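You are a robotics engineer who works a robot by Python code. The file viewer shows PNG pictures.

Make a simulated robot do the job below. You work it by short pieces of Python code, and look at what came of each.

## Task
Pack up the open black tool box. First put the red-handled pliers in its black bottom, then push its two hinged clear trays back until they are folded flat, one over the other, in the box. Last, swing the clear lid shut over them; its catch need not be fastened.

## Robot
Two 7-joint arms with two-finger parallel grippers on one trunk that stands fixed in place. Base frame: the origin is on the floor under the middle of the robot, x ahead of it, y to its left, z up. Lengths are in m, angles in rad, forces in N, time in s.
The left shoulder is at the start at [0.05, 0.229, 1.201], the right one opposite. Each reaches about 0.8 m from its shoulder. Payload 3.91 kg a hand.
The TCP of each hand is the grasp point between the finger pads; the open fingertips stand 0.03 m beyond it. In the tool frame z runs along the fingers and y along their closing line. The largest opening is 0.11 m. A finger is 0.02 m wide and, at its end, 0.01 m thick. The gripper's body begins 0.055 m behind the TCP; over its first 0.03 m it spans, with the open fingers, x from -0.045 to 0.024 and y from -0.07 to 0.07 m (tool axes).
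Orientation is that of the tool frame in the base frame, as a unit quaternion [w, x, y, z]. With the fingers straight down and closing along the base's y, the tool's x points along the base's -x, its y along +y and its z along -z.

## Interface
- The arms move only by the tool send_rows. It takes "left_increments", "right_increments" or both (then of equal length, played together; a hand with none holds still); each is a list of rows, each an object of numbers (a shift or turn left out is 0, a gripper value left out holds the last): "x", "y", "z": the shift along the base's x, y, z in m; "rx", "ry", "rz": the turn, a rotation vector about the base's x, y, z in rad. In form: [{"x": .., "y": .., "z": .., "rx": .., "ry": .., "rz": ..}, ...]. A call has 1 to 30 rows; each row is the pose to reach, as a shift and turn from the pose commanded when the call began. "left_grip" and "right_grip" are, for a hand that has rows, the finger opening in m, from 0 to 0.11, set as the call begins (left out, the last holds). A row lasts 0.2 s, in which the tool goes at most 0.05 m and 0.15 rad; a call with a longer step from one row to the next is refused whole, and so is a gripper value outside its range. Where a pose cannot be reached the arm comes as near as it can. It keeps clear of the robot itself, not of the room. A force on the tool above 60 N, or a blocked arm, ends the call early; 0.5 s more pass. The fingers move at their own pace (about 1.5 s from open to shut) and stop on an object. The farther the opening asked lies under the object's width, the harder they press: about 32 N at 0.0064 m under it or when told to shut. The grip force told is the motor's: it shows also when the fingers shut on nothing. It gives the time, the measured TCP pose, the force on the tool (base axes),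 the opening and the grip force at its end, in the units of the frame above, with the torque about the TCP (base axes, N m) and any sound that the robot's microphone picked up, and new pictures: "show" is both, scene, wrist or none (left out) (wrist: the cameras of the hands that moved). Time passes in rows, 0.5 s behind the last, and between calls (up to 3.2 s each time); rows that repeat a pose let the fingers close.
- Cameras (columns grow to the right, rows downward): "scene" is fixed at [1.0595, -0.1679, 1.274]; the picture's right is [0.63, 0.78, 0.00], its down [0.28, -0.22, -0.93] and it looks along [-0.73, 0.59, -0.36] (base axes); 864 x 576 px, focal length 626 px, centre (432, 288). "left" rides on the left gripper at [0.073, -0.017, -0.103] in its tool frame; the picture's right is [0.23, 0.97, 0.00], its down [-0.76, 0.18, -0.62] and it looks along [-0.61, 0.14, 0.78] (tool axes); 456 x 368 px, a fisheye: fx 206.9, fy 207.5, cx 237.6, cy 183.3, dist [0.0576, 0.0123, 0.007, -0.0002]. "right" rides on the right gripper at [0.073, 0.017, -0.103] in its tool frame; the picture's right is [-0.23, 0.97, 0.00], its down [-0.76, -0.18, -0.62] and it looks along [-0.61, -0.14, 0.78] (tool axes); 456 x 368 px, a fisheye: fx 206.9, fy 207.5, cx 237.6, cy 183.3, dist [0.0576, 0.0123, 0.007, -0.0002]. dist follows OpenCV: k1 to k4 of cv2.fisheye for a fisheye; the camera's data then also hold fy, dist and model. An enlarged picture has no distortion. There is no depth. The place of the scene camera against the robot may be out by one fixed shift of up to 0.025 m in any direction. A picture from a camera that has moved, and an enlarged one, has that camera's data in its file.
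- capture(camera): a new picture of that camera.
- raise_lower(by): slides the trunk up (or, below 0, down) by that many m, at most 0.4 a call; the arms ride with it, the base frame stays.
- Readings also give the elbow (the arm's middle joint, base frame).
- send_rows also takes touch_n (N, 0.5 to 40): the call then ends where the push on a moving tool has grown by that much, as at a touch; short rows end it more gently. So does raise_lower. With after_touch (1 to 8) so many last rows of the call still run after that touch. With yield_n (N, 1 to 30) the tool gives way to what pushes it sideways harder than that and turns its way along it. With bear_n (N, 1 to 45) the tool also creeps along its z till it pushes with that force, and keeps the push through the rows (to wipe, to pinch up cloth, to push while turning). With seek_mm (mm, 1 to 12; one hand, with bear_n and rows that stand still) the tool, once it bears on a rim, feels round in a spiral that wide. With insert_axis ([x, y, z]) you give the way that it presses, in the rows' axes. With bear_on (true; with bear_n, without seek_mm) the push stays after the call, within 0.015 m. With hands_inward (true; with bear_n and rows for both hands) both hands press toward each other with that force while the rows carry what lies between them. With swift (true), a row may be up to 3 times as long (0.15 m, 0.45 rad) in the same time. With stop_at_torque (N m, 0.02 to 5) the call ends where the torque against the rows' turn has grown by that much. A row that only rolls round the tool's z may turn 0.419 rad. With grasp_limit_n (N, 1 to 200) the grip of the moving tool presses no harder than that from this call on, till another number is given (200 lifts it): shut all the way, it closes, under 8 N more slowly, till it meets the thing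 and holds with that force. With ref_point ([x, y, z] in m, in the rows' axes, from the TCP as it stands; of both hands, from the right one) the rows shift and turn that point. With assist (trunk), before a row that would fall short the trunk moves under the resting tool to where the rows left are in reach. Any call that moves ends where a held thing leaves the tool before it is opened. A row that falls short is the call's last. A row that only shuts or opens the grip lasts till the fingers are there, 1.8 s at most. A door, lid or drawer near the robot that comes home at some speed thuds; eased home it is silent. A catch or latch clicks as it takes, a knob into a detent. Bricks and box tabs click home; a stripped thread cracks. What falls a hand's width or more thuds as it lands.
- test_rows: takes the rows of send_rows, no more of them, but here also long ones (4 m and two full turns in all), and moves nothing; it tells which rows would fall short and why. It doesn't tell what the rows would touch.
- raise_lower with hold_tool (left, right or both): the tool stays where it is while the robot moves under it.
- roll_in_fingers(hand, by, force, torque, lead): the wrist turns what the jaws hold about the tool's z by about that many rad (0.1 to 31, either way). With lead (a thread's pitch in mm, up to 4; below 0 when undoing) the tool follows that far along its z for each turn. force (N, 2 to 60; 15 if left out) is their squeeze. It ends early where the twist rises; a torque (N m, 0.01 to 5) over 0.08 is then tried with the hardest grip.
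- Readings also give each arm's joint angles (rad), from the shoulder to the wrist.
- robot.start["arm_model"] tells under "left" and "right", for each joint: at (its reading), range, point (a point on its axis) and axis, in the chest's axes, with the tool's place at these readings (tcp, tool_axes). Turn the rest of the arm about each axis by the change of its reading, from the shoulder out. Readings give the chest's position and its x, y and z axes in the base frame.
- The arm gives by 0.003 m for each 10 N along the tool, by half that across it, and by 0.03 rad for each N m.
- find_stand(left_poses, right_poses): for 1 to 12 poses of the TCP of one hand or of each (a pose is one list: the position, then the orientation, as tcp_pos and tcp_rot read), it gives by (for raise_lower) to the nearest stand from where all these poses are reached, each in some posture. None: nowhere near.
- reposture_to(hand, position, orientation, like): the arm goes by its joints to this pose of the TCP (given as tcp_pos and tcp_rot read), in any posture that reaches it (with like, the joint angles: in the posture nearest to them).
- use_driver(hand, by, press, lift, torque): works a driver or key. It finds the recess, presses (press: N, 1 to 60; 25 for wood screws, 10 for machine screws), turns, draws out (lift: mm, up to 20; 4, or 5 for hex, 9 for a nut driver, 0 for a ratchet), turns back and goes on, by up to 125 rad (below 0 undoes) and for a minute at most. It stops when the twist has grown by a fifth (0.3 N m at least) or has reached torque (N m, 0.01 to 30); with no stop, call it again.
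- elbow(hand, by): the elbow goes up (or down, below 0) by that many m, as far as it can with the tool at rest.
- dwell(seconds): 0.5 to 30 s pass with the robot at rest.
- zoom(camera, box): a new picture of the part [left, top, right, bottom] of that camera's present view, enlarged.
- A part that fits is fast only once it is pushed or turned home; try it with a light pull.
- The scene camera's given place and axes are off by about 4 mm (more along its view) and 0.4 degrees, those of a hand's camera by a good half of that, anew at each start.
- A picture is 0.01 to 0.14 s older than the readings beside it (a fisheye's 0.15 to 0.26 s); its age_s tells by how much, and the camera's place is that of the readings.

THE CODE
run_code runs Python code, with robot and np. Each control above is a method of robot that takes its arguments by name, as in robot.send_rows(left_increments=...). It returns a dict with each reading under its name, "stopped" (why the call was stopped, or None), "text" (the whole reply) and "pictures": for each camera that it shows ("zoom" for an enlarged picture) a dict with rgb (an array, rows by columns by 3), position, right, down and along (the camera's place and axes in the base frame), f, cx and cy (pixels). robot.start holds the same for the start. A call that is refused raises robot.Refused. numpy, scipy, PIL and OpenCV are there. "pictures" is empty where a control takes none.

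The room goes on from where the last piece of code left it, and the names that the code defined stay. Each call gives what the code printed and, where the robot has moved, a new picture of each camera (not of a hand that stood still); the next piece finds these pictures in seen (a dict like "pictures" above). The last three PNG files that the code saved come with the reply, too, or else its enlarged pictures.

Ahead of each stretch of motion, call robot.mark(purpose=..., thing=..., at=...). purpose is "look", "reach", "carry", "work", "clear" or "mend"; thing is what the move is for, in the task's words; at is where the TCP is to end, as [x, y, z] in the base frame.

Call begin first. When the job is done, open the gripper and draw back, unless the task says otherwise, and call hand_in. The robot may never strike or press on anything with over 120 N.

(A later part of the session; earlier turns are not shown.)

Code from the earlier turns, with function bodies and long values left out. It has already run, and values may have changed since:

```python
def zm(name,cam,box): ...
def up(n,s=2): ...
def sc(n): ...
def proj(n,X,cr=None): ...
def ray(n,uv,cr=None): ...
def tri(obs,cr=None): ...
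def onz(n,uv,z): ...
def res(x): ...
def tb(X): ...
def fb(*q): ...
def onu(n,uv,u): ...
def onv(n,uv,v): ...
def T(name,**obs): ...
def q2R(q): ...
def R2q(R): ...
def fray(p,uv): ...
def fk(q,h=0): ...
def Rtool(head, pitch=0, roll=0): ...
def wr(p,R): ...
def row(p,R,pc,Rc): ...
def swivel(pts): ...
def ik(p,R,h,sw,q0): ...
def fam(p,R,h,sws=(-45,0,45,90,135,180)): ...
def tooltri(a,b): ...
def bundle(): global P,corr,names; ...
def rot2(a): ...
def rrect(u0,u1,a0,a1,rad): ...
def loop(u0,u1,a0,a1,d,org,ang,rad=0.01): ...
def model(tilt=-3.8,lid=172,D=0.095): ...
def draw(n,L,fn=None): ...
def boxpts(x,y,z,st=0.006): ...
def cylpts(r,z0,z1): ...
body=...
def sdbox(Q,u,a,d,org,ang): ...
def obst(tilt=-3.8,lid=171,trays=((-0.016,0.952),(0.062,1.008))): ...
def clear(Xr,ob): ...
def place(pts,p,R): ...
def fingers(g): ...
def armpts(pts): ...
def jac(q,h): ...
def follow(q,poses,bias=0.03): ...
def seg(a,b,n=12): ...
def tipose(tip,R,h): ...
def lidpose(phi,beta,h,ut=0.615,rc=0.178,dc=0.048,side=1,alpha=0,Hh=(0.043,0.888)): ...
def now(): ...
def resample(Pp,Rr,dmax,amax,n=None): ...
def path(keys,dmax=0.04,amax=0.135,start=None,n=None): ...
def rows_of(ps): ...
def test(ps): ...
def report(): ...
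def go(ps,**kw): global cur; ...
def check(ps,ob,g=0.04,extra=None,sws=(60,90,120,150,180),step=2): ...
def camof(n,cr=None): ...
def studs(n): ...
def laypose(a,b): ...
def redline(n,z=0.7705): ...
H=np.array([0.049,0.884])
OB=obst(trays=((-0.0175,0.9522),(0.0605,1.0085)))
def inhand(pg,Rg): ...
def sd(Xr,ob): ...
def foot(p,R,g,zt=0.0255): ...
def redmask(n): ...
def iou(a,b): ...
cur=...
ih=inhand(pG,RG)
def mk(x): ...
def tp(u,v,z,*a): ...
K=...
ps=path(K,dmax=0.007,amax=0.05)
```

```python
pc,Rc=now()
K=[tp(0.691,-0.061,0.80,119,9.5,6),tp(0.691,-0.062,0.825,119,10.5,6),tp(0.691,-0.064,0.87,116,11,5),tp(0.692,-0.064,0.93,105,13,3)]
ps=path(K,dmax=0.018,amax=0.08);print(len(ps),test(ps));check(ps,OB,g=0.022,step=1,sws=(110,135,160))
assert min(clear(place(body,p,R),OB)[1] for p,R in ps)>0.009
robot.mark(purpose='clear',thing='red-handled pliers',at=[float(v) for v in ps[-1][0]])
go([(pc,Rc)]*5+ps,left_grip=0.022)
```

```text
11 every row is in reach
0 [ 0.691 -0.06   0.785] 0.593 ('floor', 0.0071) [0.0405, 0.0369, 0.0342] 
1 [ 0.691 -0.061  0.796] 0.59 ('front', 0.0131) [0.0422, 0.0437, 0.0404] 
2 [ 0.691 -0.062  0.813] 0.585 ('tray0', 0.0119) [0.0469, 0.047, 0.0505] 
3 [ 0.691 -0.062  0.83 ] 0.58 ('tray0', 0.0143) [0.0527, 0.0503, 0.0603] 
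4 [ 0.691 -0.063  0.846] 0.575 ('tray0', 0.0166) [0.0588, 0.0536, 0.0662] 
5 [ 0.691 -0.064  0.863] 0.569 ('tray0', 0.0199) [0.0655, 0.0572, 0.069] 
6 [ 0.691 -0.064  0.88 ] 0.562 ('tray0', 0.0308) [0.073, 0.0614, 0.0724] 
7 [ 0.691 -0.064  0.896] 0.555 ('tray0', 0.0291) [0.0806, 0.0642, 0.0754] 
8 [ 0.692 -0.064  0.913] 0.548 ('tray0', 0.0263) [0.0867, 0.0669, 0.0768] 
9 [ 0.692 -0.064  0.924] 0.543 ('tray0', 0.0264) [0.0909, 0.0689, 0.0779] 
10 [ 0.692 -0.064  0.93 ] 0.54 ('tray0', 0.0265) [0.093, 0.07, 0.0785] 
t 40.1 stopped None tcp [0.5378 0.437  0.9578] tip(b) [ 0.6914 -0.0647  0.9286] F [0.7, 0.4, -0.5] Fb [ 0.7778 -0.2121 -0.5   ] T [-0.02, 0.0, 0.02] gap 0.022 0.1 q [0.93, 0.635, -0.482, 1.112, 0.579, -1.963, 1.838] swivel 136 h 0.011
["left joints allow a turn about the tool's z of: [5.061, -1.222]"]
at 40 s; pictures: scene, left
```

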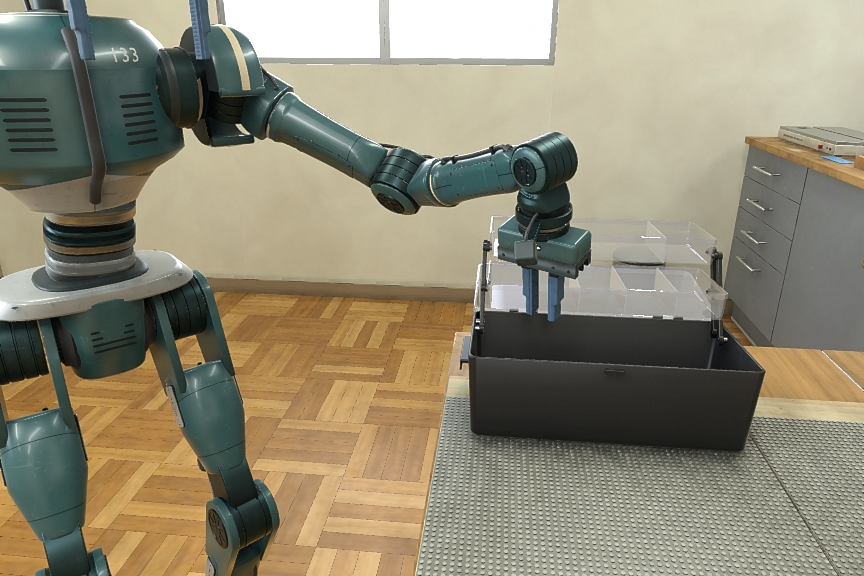

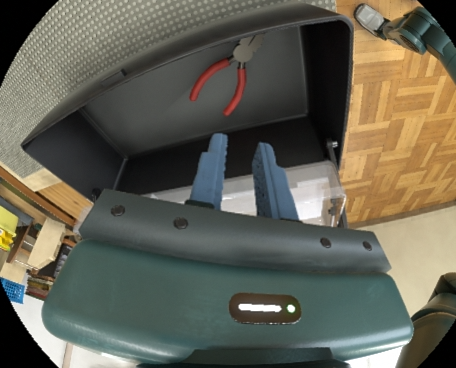

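```python
K=[tp(0.705,-0.055,1.005,85,22,1),tp(0.735,0.05,1.055,60,30,0),tp(0.755,0.16,1.05,47,30,0),tp(0.76,0.189,1.022,45,30,0)]
ps=path(K,dmax=0.03,amax=0.12);t_=test(ps);print(len(ps),t_);check(ps,OB,g=0.022,step=1,sws=(110,135,160,180))
assert t_.startswith('every') and min(clear(place(np.vstack([body,fingers(0.022)]),p,R),OB)[1] for p,R in ps)>0.012
robot.mark(purpose='reach',thing='hinged clear trays',at=[float(v) for v in tp(0.77,0.189,0.978,45,30,0)[0]])
go(ps,left_grip=0.018)
zm('l24','left',[130,20,360,250]);zm('s22','scene',[470,140,740,320]);up('s22',1)
draw('l24',[(np.array([fb(u_,0.1915,1.0) for u_ in(0.62,0.94)]),(0,0,255))]+foot(*tp(0.77,0.189,1.0,45,30,0),0.018,0.03))
```

```text
16 every row is in reach
0 [ 0.692 -0.064  0.937] 0.536 ('tray0', 0.0269) [0.0963, 0.0721, 0.0803, 0.1078] 
1 [ 0.694 -0.063  0.954] 0.53 ('tray0', 0.0265) [0.1027, 0.0755, 0.0825, 0.1108] 
2 [ 0.698 -0.061  0.977] 0.521 ('tray0', 0.0363) [0.1116, 0.0804, 0.0853, 0.1146] 
3 [ 0.703 -0.057  0.997] 0.511 ('tray0', 0.0511) [0.1189, 0.0846, 0.0872, 0.1172] 
4 [ 0.708 -0.051  1.013] 0.501 ('tray0', 0.061) [0.1246, 0.0875, 0.0876, 0.1177] 
5 [ 0.714 -0.034  1.028] 0.486 ('tray0', 0.0717) [0.1308, 0.0902, 0.0854, 0.1131] 
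6 [ 0.721 -0.011  1.041] 0.47 ('tray1', 0.0608) [0.1373, 0.0933, 0.0841, 0.1056] 
7 [0.727 0.015 1.05 ] 0.458 ('tray1', 0.0468) [0.1436, 0.0969, 0.0844, 0.0986] 
8 [0.733 0.04  1.055] 0.448 ('tray1', 0.0411) [0.1499, 0.1011, 0.0854, 0.0933] 
9 [0.739 0.067 1.055] 0.442 ('tray1', 0.0419) [0.1583, 0.1059, 0.0871, 0.0908] 
10 [0.744 0.093 1.054] 0.44 ('tray1', 0.0414) [0.1693, 0.1127, 0.0893, 0.0889] 
11 [0.748 0.12  1.053] 0.442 ('tray1', 0.0421) [0.1766, 0.1223, 0.092, 0.0875] 
12 [0.753 0.147 1.051] 0.447 ('tray1', 0.042) [0.1795, 0.1333, 0.0951, 0.0867] 
13 [0.757 0.172 1.043] 0.452 ('tray1', 0.0357) [0.1777, 0.1399, 0.099, 0.087] 
14 [0.759 0.183 1.029] 0.455 ('tray1', 0.0225) [0.1688, 0.135, 0.102, 0.0885] 
15 [0.76  0.189 1.022] 0.457 ('tray1', 0.0156) [0.164, 0.1322, 0.1, 0.0883] 
t 43.7 stopped None tcp [0.3932 0.6612 1.0481] tip(b) [0.7606 0.1897 1.0221] F [0.3, -0.2, -0.4] Fb [ 0.0707 -0.3536 -0.4   ] T [-0.01, 0.01, 0.03] gap 0.0179 0.0 q [0.541, 1.784, -0.737, 1.588, 1.372, -0.993, 0.806] swivel 75 h 0.009
["left joints allow a turn about the tool's z of: [3.84, -2.094]"]
at 44 s; pictures: scene, left, s22.png, l24_o.png
```

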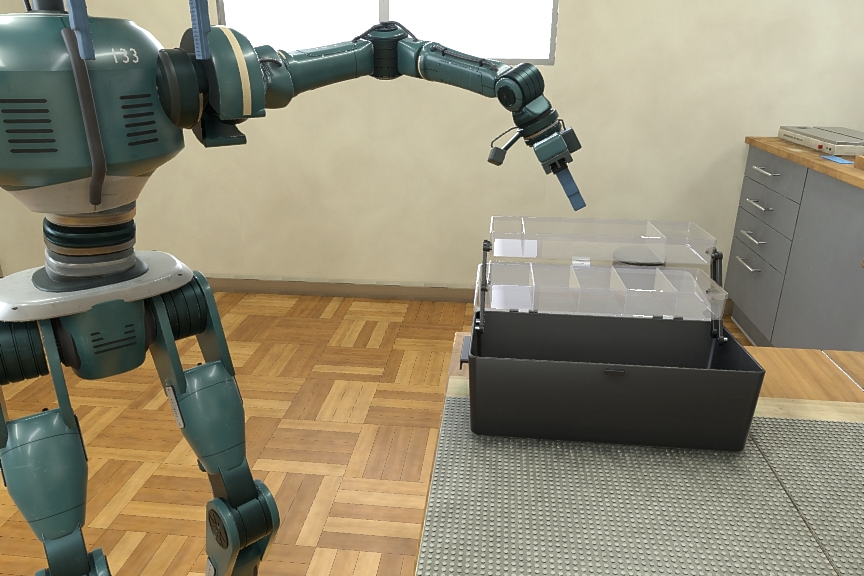

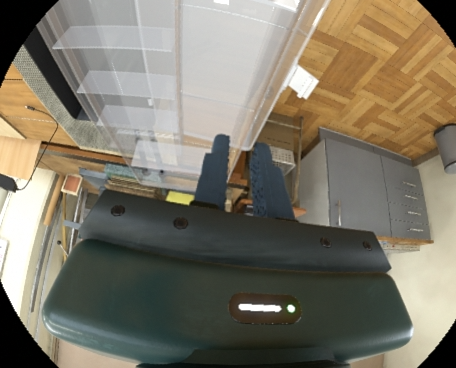

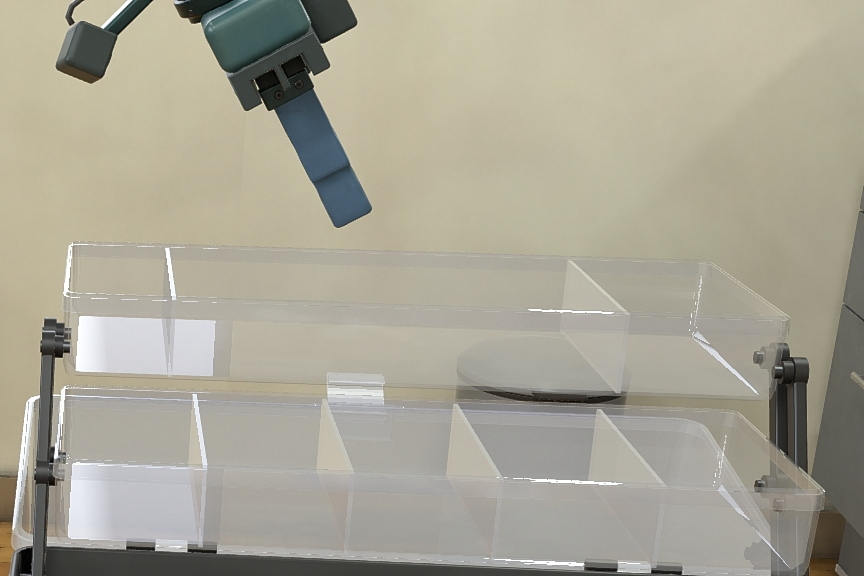

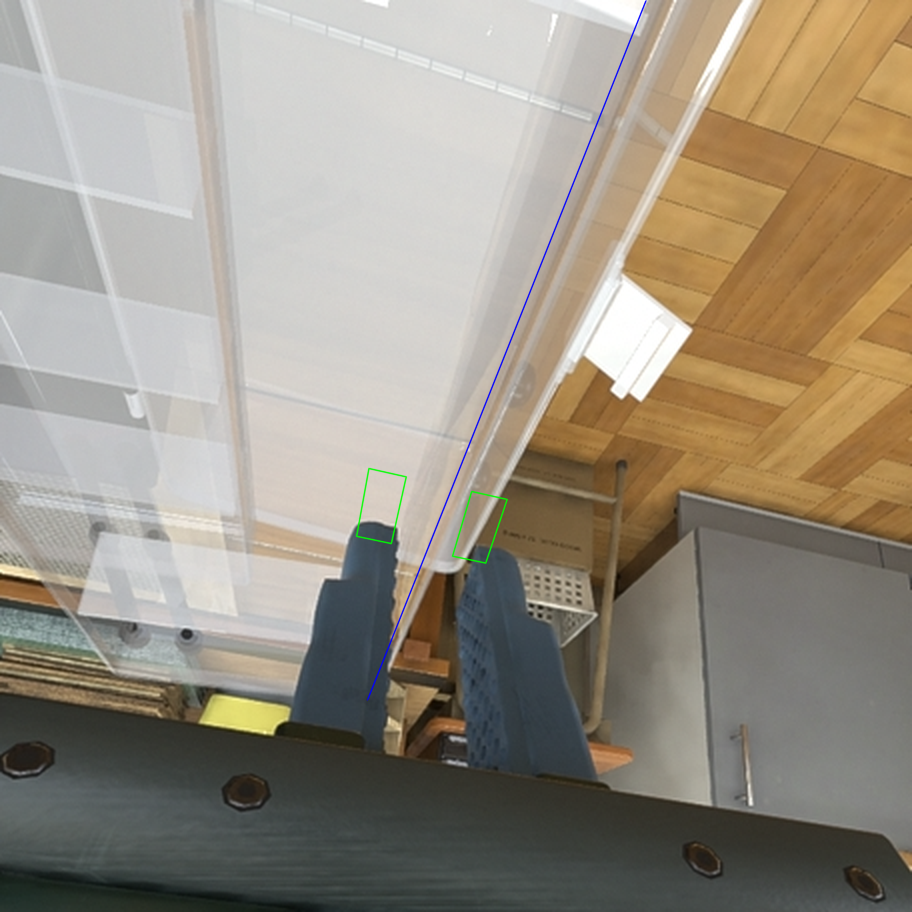

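```python
zm('l25','left',[215,60,315,160])
draw('l25',[(np.array([fb(u_,v_,1.0) for u_ in(0.62,0.94)]),c) for v_,c in((0.186,(0,0,255)),(0.2,(255,0,0)))])
E0=np.array([-0.024,0.7645]);pA=np.array([-0.0006,0.8724]);Lk=0.1257
def tolocal(p): return rot2(3.8)@(np.array(p)-E0)+E0
def toworld(p,t): return rot2(t)@(np.array(p)-E0)+E0
def unit(a): return np.array([np.cos(np.radians(a)),np.sin(np.radians(a))])
def wall(th,t,w0=(0.193,1.0)): return toworld(tolocal(w0)+Lk*(unit(th)-unit(64.2)),t)
for th in(64.2,75,90,105,120,130,136,141): print(th,wall(th,-3.8),wall(th,0))
K=[tp(0.775,0.192,0.98,45,30,0)]+[tp(0.775,*(wall(th,0 if th>95 else -3.8)-[0.004,0.02]),45,30,0) for th in(75,90,105,120,130,141)]
print(test(K))
```

```text
64.2 [0.193 1.   ] [0.1769 1.0139]
75 [0.1714 1.0097] [0.1547 1.0221]
90 [0.1392 1.0161] [0.1222 1.0264]
105 [0.1065 1.014 ] [0.0897 1.0221]
120 [0.0754 1.0035] [0.0594 1.0096]
130 [0.0567 0.9921] [0.0414 0.997 ]
136 [0.0465 0.9838] [0.0318 0.988 ]
141 [0.0387 0.9761] [0.0245 0.9798]
every row is in reach
at 44 s; pictures: scene, l25_o.png
```

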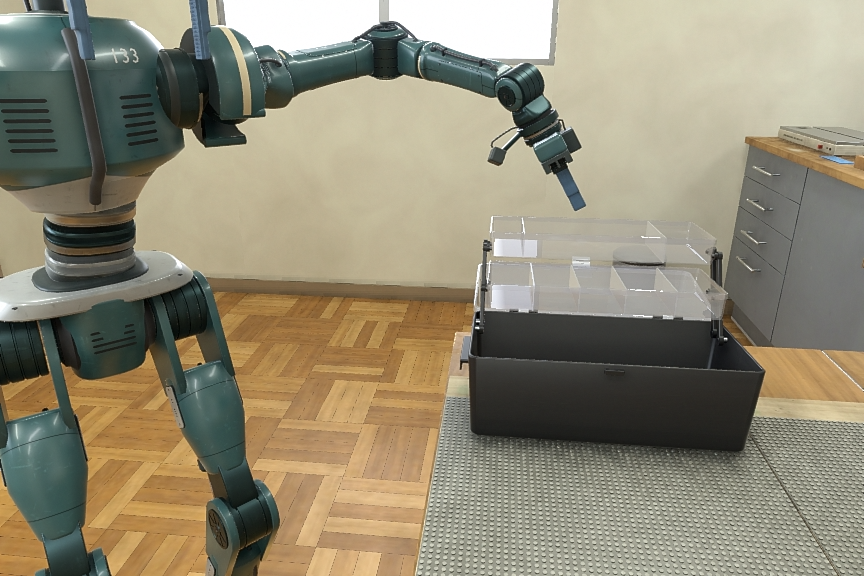

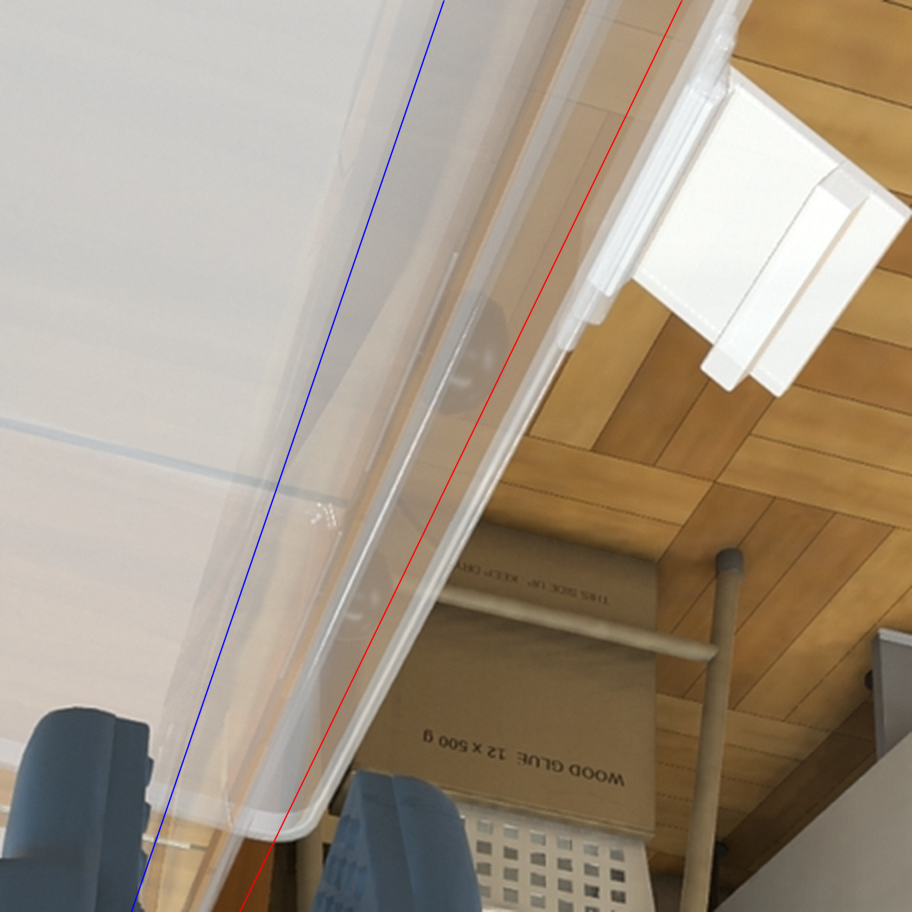

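```python
go(path([tp(0.768,0.193,1.008,45,30,0),tp(0.778,0.193,0.981,45,30,0)],dmax=0.009),touch_n=4)
assert cur['stopped'] is None
def tk(th,off=-0.006,dz=-0.023): return tp(0.778,*(wall(th,0,(0.194,1.0))+[off,dz]),45,30,0)
robot.mark(purpose='work',thing='hinged clear trays',at=[float(v) for v in tk(141)[0]])
K=[tp(0.778,0.18,0.984,45,30,0)]+[tk(th) for th in(70,80,90,100,108)]
ps=path(K,dmax=0.007);print(len(ps))
go(ps,touch_n=7)
zm('l26','left',[130,20,360,250]);up('l26');zm('s23','scene',[450,180,800,460]);up('s23',1);zm('r6','right',[330,50,456,176]);up('r6')
```

```text
t 46.1 stopped None tcp [0.4022 0.6748 1.0062] tip(b) [0.7765 0.1926 0.9802] F [-0.6, 0.5, -0.2] Fb [-0.0707  0.7778 -0.2   ] T [0.0, -0.03, -0.01] gap 0.0179 0.1 q [0.513, 1.695, -0.763, 1.487, 1.346, -0.929, 0.763] swivel 75 h 0.009
["left joints allow a turn about the tool's z of: [3.665, -2.094]"]
20
t 51.7 stopped None tcp [0.4835 0.5943 1.0252] tip(b) [0.7771 0.0786 0.9992] F [-0.2, -0.9, 0.3] Fb [-0.7778 -0.495   0.3   ] T [0.0, -0.02, -0.01] gap 0.018 0.7 q [0.719, 1.325, -0.597, 1.499, 0.974, -1.353, 0.874] swivel 103 h 0.009
["left joints allow a turn about the tool's z of: [3.84, -3.665]"]
at 52 s; pictures: scene, left, l26.png, s23.png, r6.png
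```

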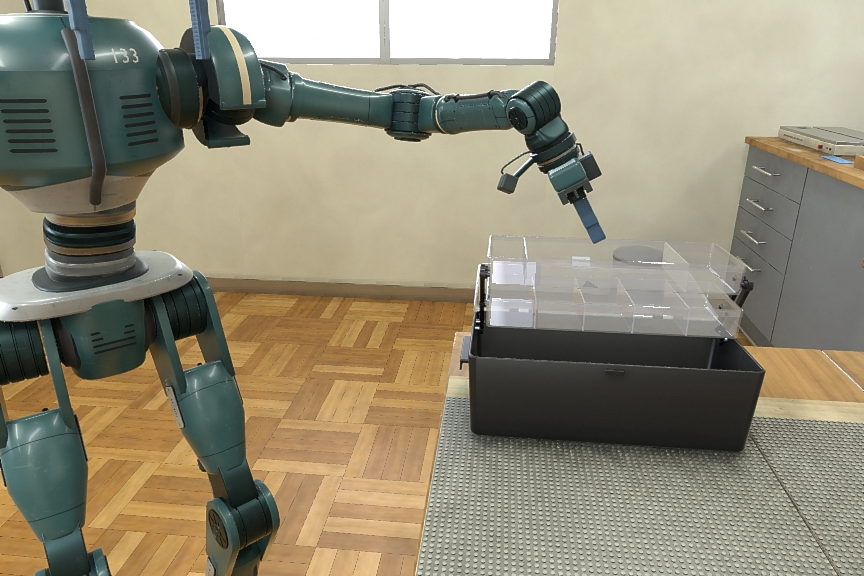

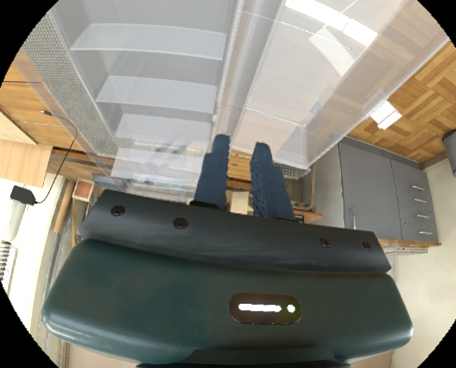

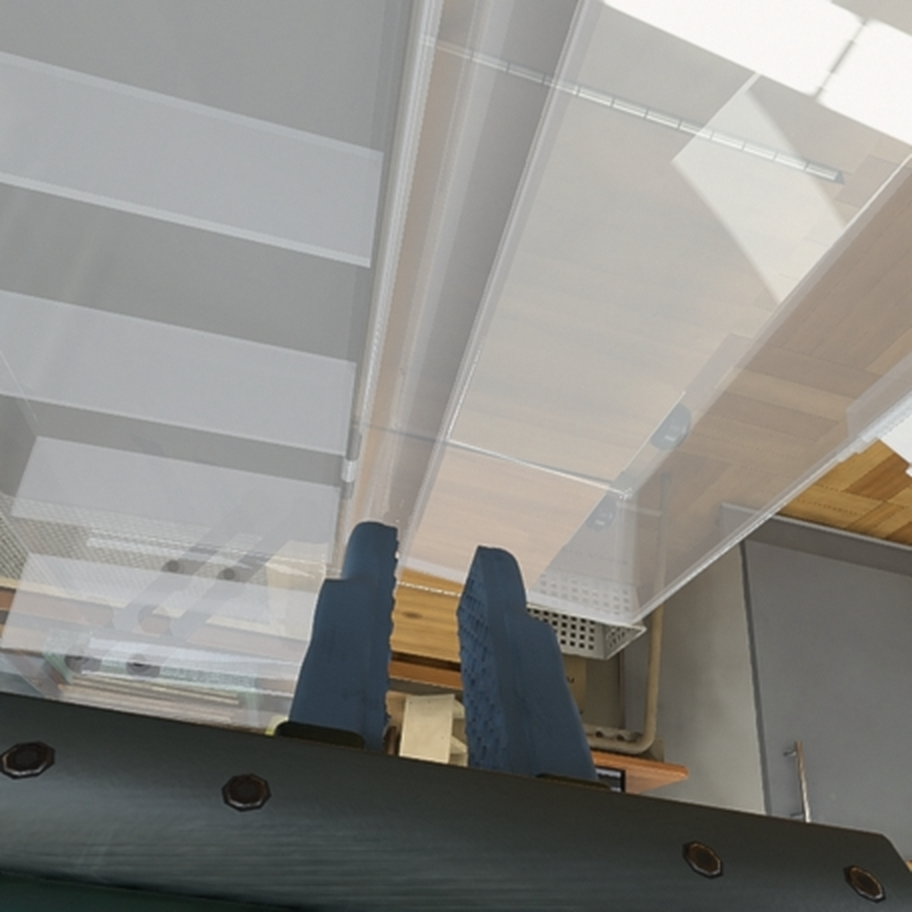

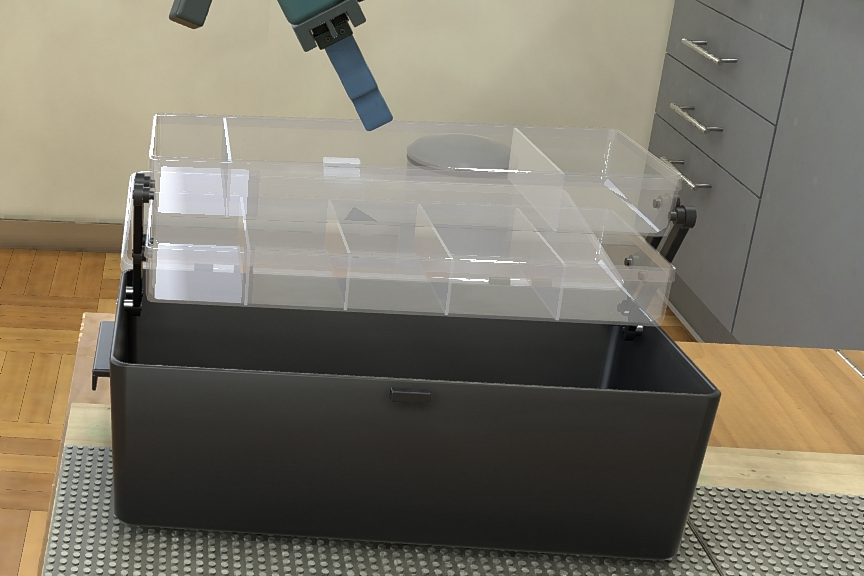

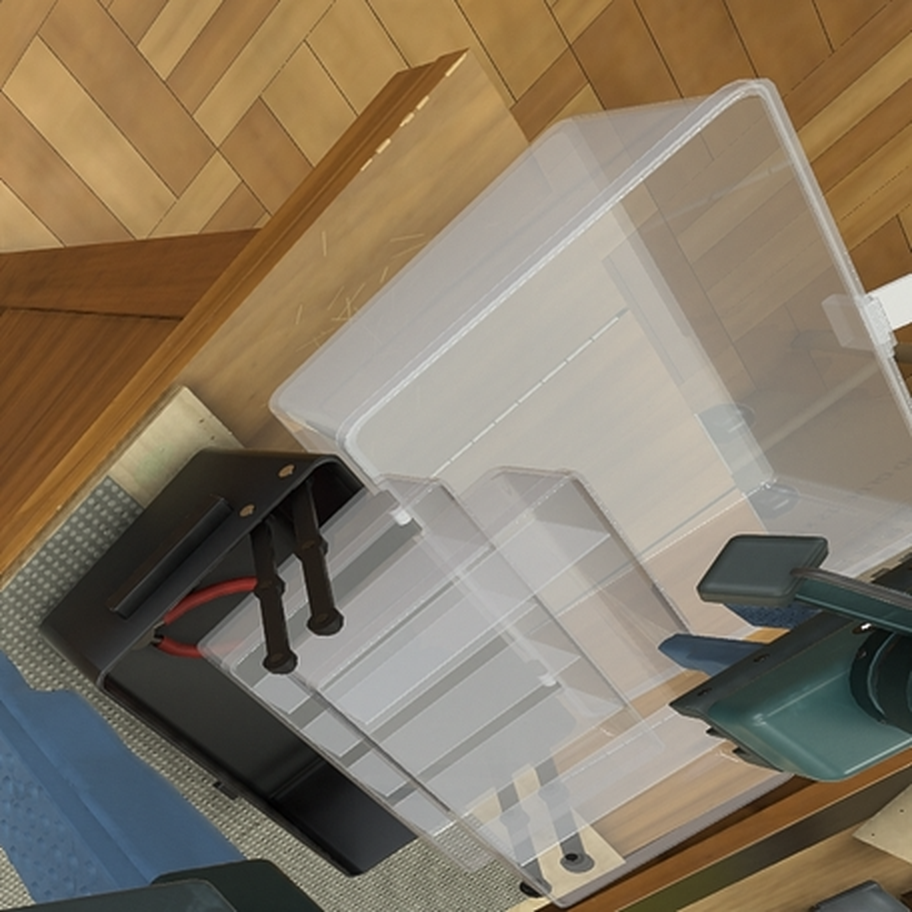

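```python
K=[tp(0.778,v_,z_,45,30,0) for v_,z_ in((0.077,0.987),(0.064,0.973),(0.054,0.964),(0.046,0.958),(0.034,0.956))]
ps=path(K,dmax=0.005);print(len(ps),test(ps))
go(ps,touch_n=4)
zm('l27','left',[130,20,360,250]);up('l27');zm('s24','scene',[450,200,800,460]);up('s24',1);zm('r7','right',[335,70,435,170]);up('r7')
```

```text
16 every row is in reach
t 53.0 stopped stopped in row 4 (left hand): the force on the tool changed by as much as was asked; the commanded pose now lies on the row's line, as far along as the tool got tcp [0.4849 0.5941 1.0186] tip(b) [0.7779 0.0772 0.9926] F [0.6, -1.1, -0.9] Fb [-0.3536 -1.2021 -0.9   ] T [-0.05, 0.01, -0.01] gap 0.018 0.8 q [0.703, 1.325, -0.595, 1.494, 0.979, -1.328, 0.878] swivel 102 h 0.009
["left joints allow a turn about the tool's z of: [3.84, -3.665]", "stopped in row 4 (left hand): the force on the tool changed by as much as was asked; the commanded pose now lies on the row's line, as far along as the tool got"]
at 53 s; pictures: scene, left, l27.png, s24.png, r7.png
```

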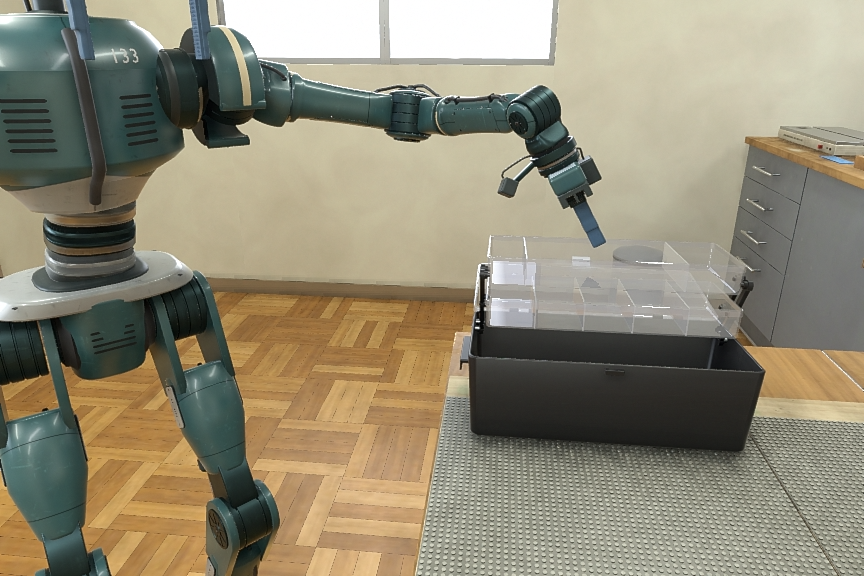

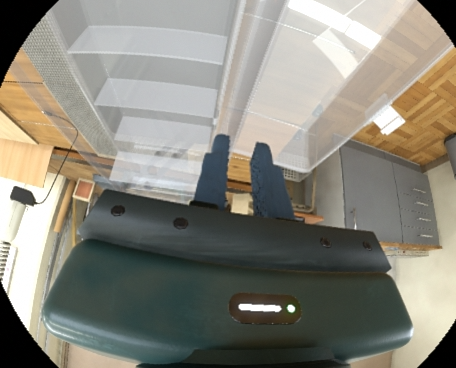

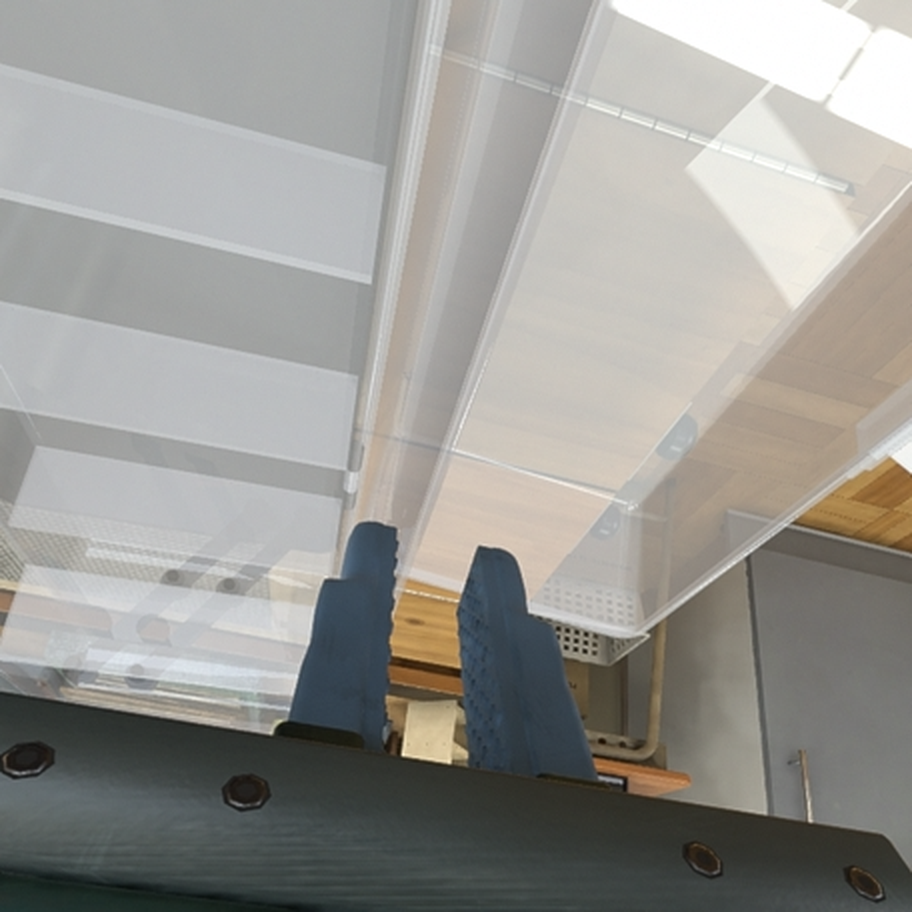

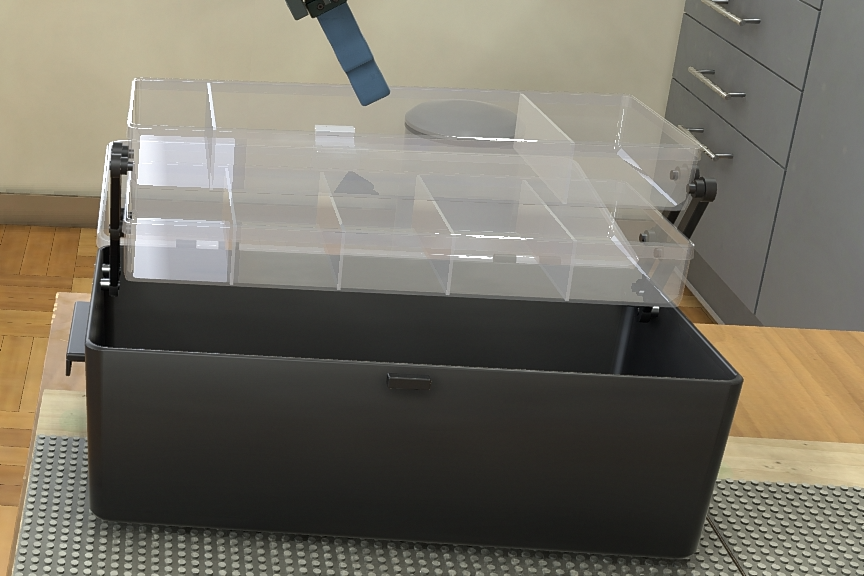

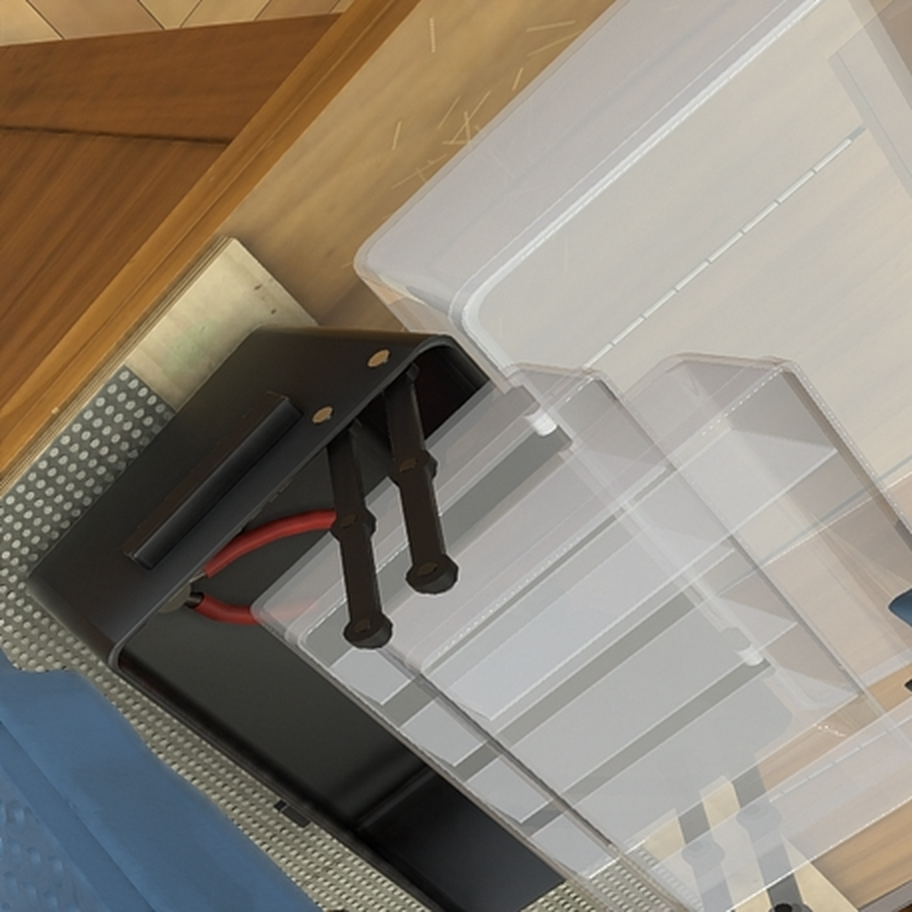

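```python
K=[tp(0.778,v_,z_,45,30,0) for v_,z_ in((0.065,0.9847),(0.0547,0.9765),(0.047,0.969),(0.035,0.961))]
ps=path(K,dmax=0.005);print(len(ps),test(ps))
go(ps,touch_n=5)
zm('l27','left',[130,20,360,250]);up('l27');zm('s24','scene',[450,200,800,460]);up('s24',1);zm('r7','right',[335,70,435,170]);up('r7')
```

```text
13 every row is in reach
t 55.9 stopped None tcp [0.514  0.5645 0.9867] tip(b) [0.7776 0.0357 0.9607] F [0.1, -1.1, 0.2] Fb [-0.7071 -0.8485  0.2   ] T [-0.02, 0.02, 0.04] gap 0.0179 0.0 q [0.738, 1.185, -0.634, 1.45, 0.86, -1.344, 0.925] swivel 107 h 0.009
["left joints allow a turn about the tool's z of: [4.014, -3.665]"]
at 56 s; pictures: scene, left, l27.png, s24.png, r7.png
```

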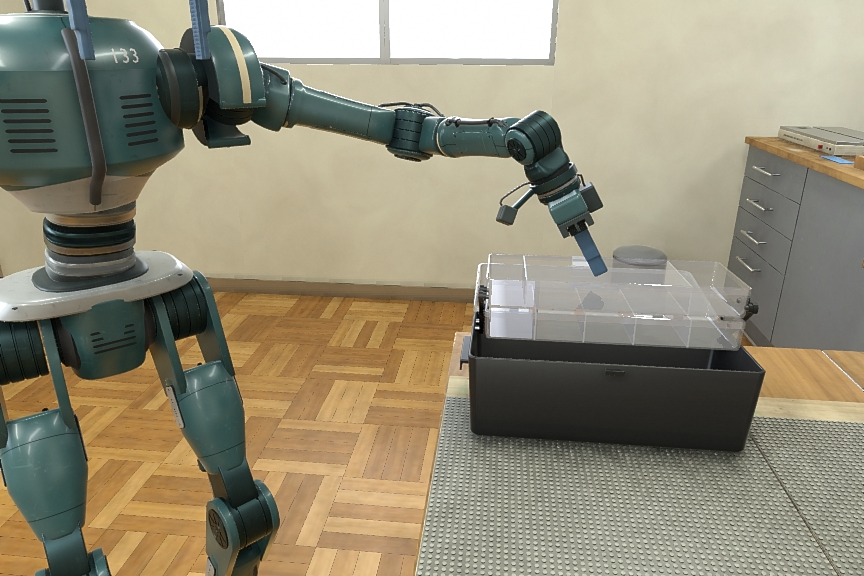

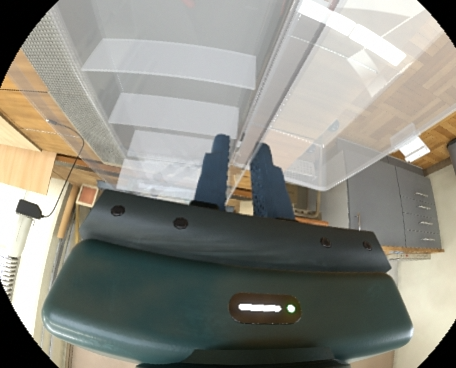

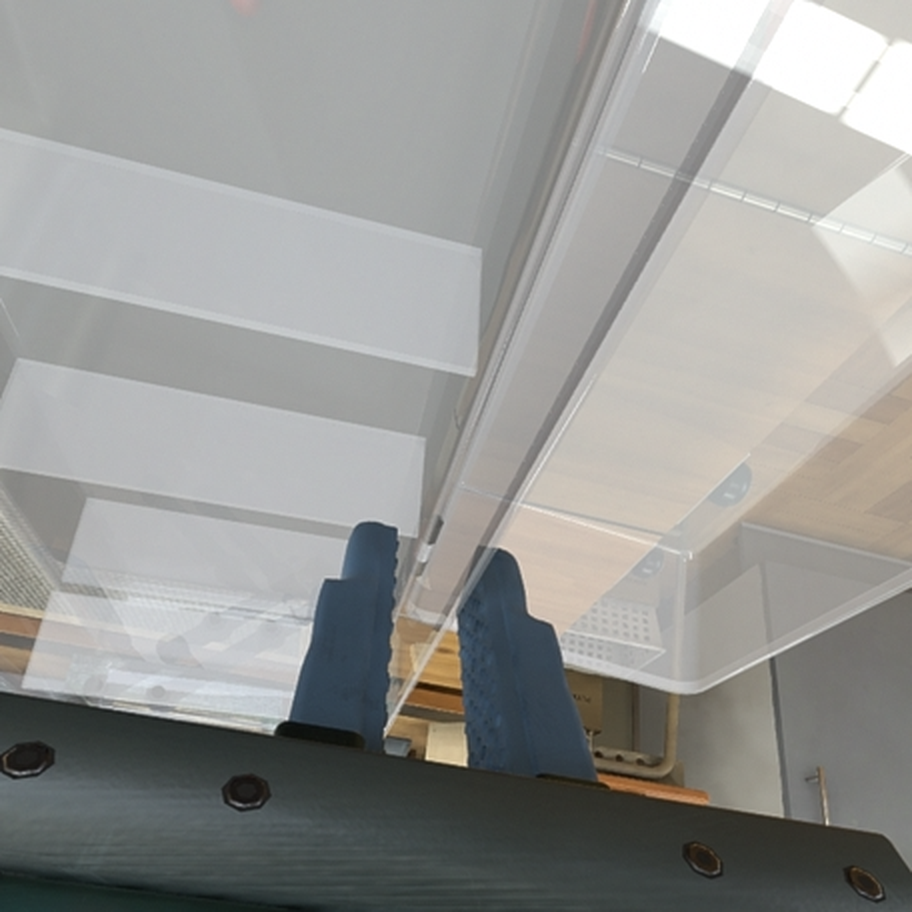

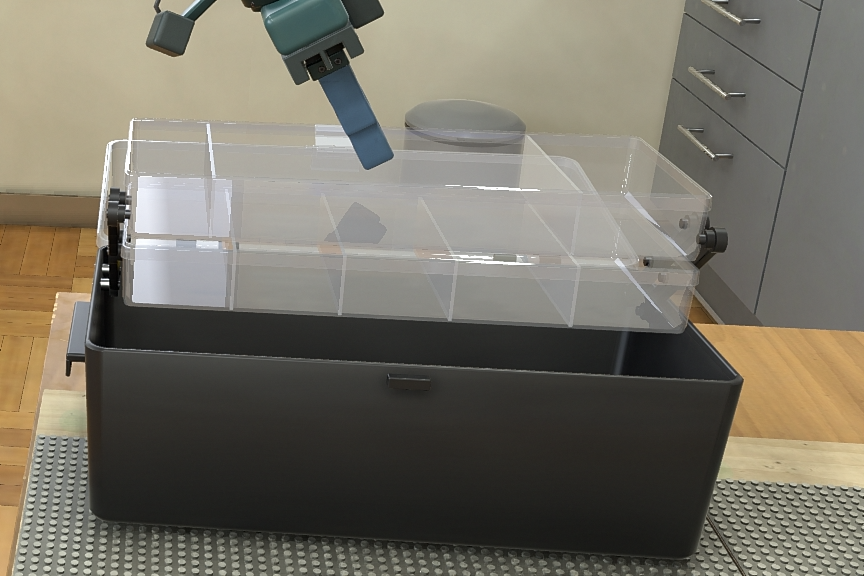

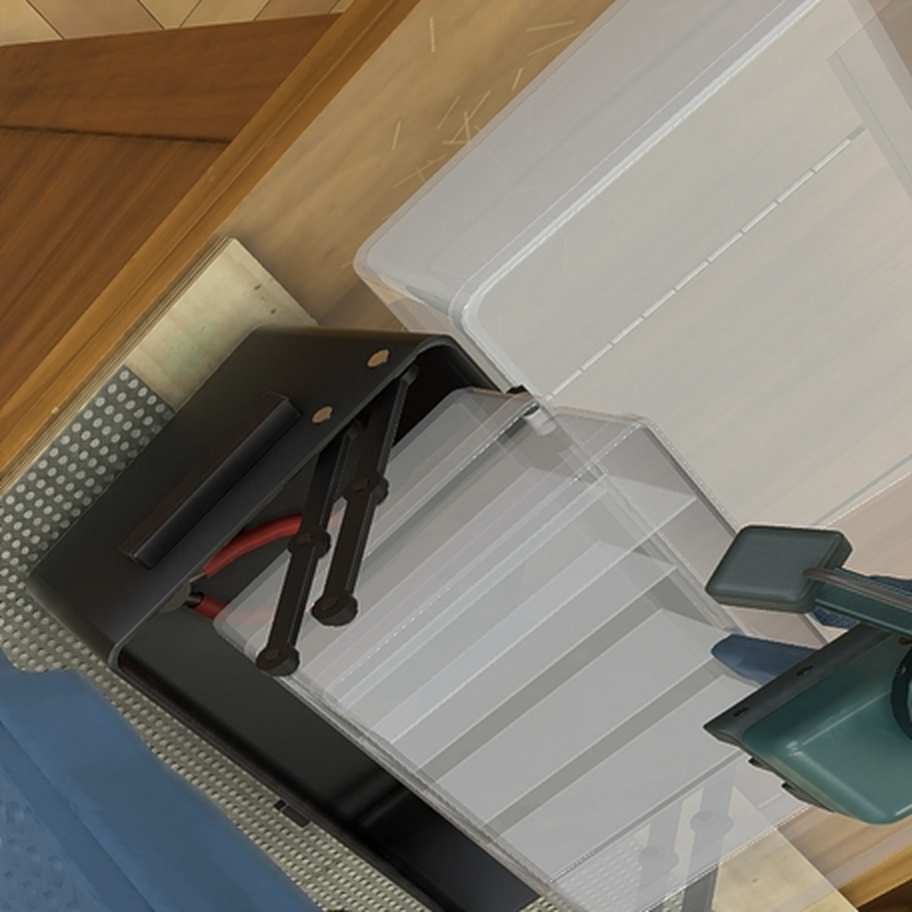

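```python
zm('s25','scene',[660,260,795,350]);up('s25',1);zm('r8','right',[375,90,425,140]);up('r8');zm('l28','left',[205,105,285,185]);up('l28')
for uv in((272,657),(329,607),(304,541),(362,486)): print(onu('r7',uv,0.6026))
for uv in((322,415),(378,358)): print(onu('r7',uv,0.592))
d=onu('r7',(272,657),0.6026)-onu('r7',(322,415),0.592);print(np.hypot(*d[1:]),np.degrees(np.arctan2(d[2],d[1]))+3.8)
```

```text
[ 0.6026 -0.0914  0.9606]
[ 0.6026 -0.0637  0.9598]
[ 0.6026 -0.0468  0.9165]
[ 0.6026 -0.018   0.915 ]
[ 0.592  -0.0011  0.8711]
[0.592  0.0272 0.8693]
0.1270838106230183 139.06568951306804
at 56 s; pictures: s25.png, r8.png, l28.png
```

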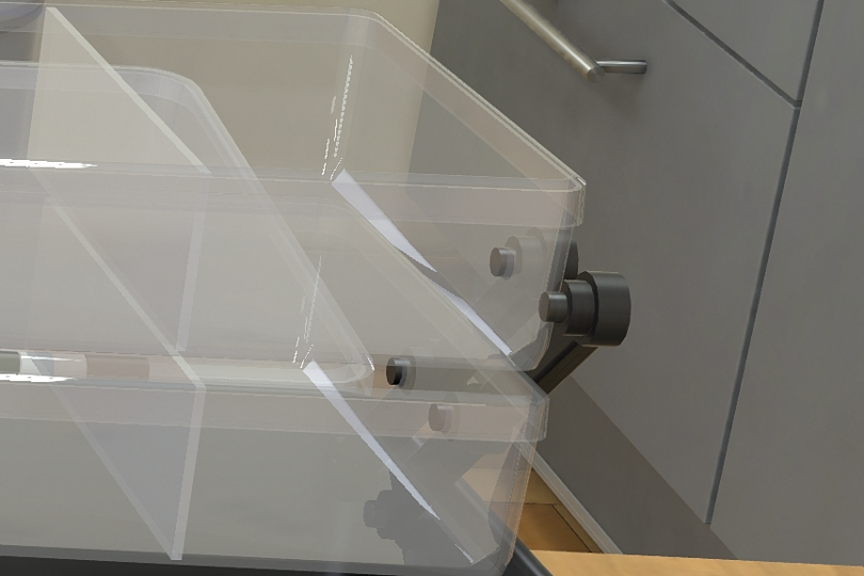

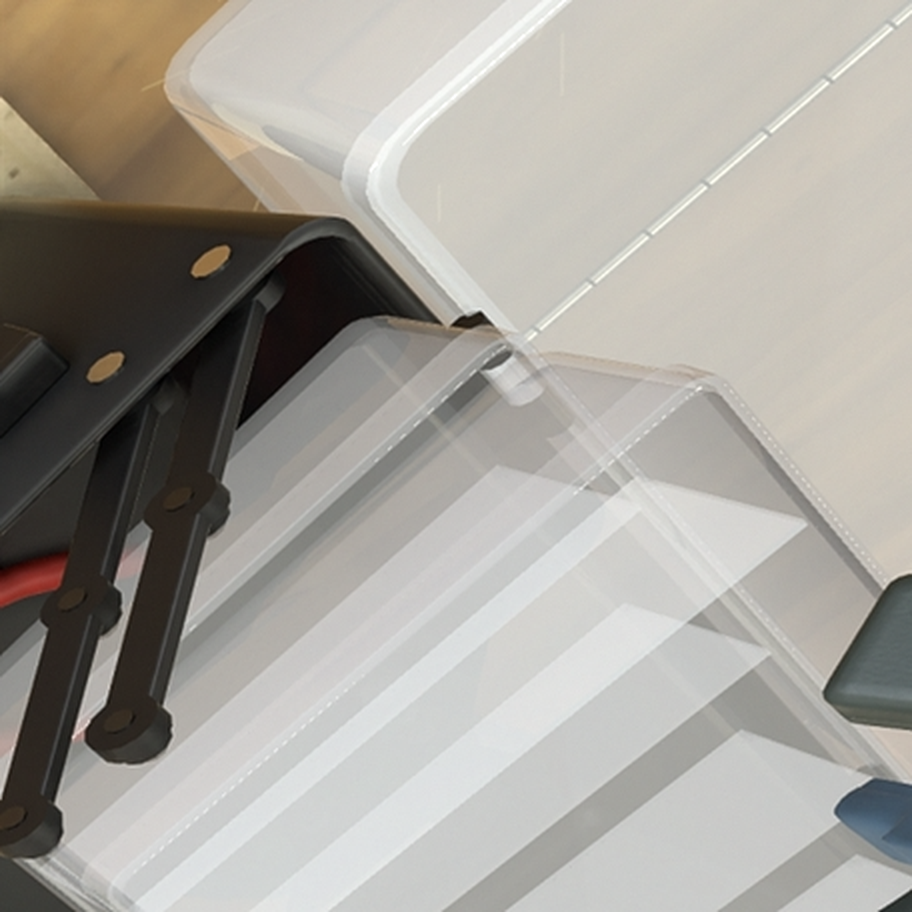

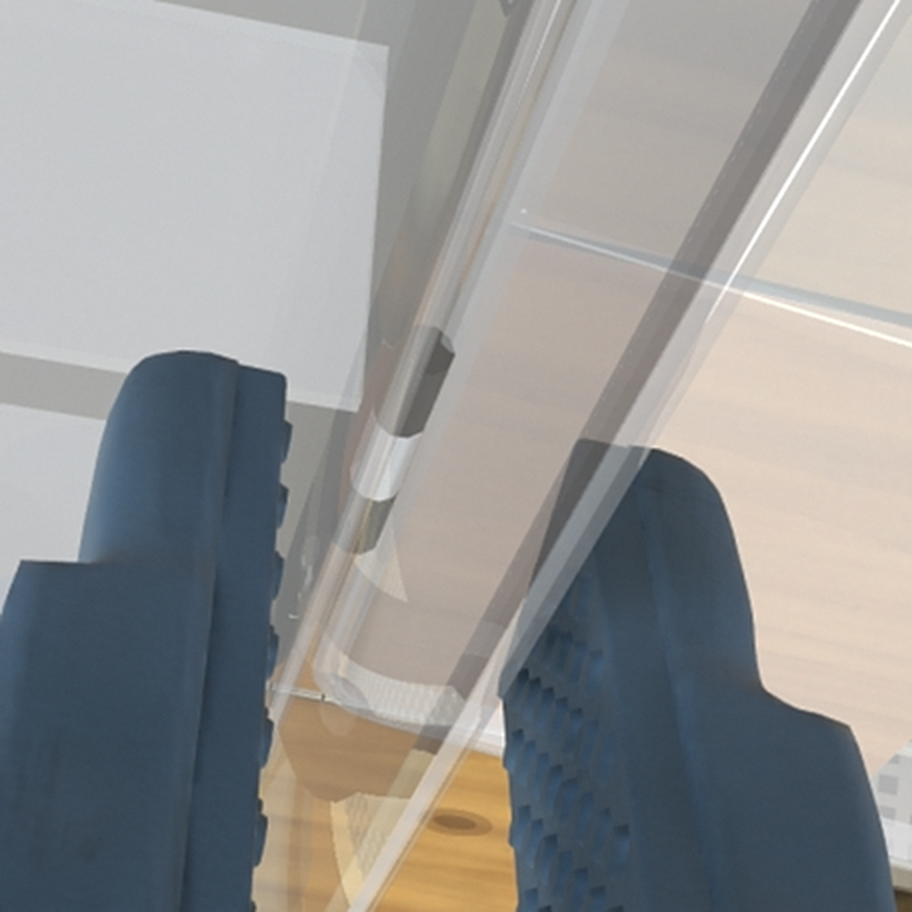

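```python
a_,b_=onu('s25',(585,181),0.9445),onu('s25',(548,398),0.9445);print(tolocal(a_[1:]),tolocal(b_[1:]))
go(path([tp(0.778,0.0375,0.942,45,30,0)],dmax=0.003),touch_n=3)
zm('s26','scene',[660,260,795,350]);up('s26',1);zm('r9','right',[375,90,425,140]);up('r9')
```

```text
[-0.1056  0.983 ] [-0.1053  0.9376]
t 58.4 stopped stopped in row 9 (left hand): the force on the tool changed by as much as was asked; the commanded pose now lies on the row's line, as far along as the tool got tcp [0.515  0.5669 0.9725] tip(b) [0.7801 0.0365 0.9466] F [-0.5, 0.9, 1.0] Fb [0.2828 0.9899 1.    ] T [-0.01, -0.02, 0.04] gap 0.0179 0.0 q [0.705, 1.182, -0.639, 1.436, 0.853, -1.3, 0.923] swivel 105 h 0.009
["left joints allow a turn about the tool's z of: [4.014, -3.665]", "stopped in row 9 (left hand): the force on the tool changed by as much as was asked; the commanded pose now lies on the row's line, as far along as the tool got"]
at 58 s; pictures: scene, left, s26.png, r9.png
```

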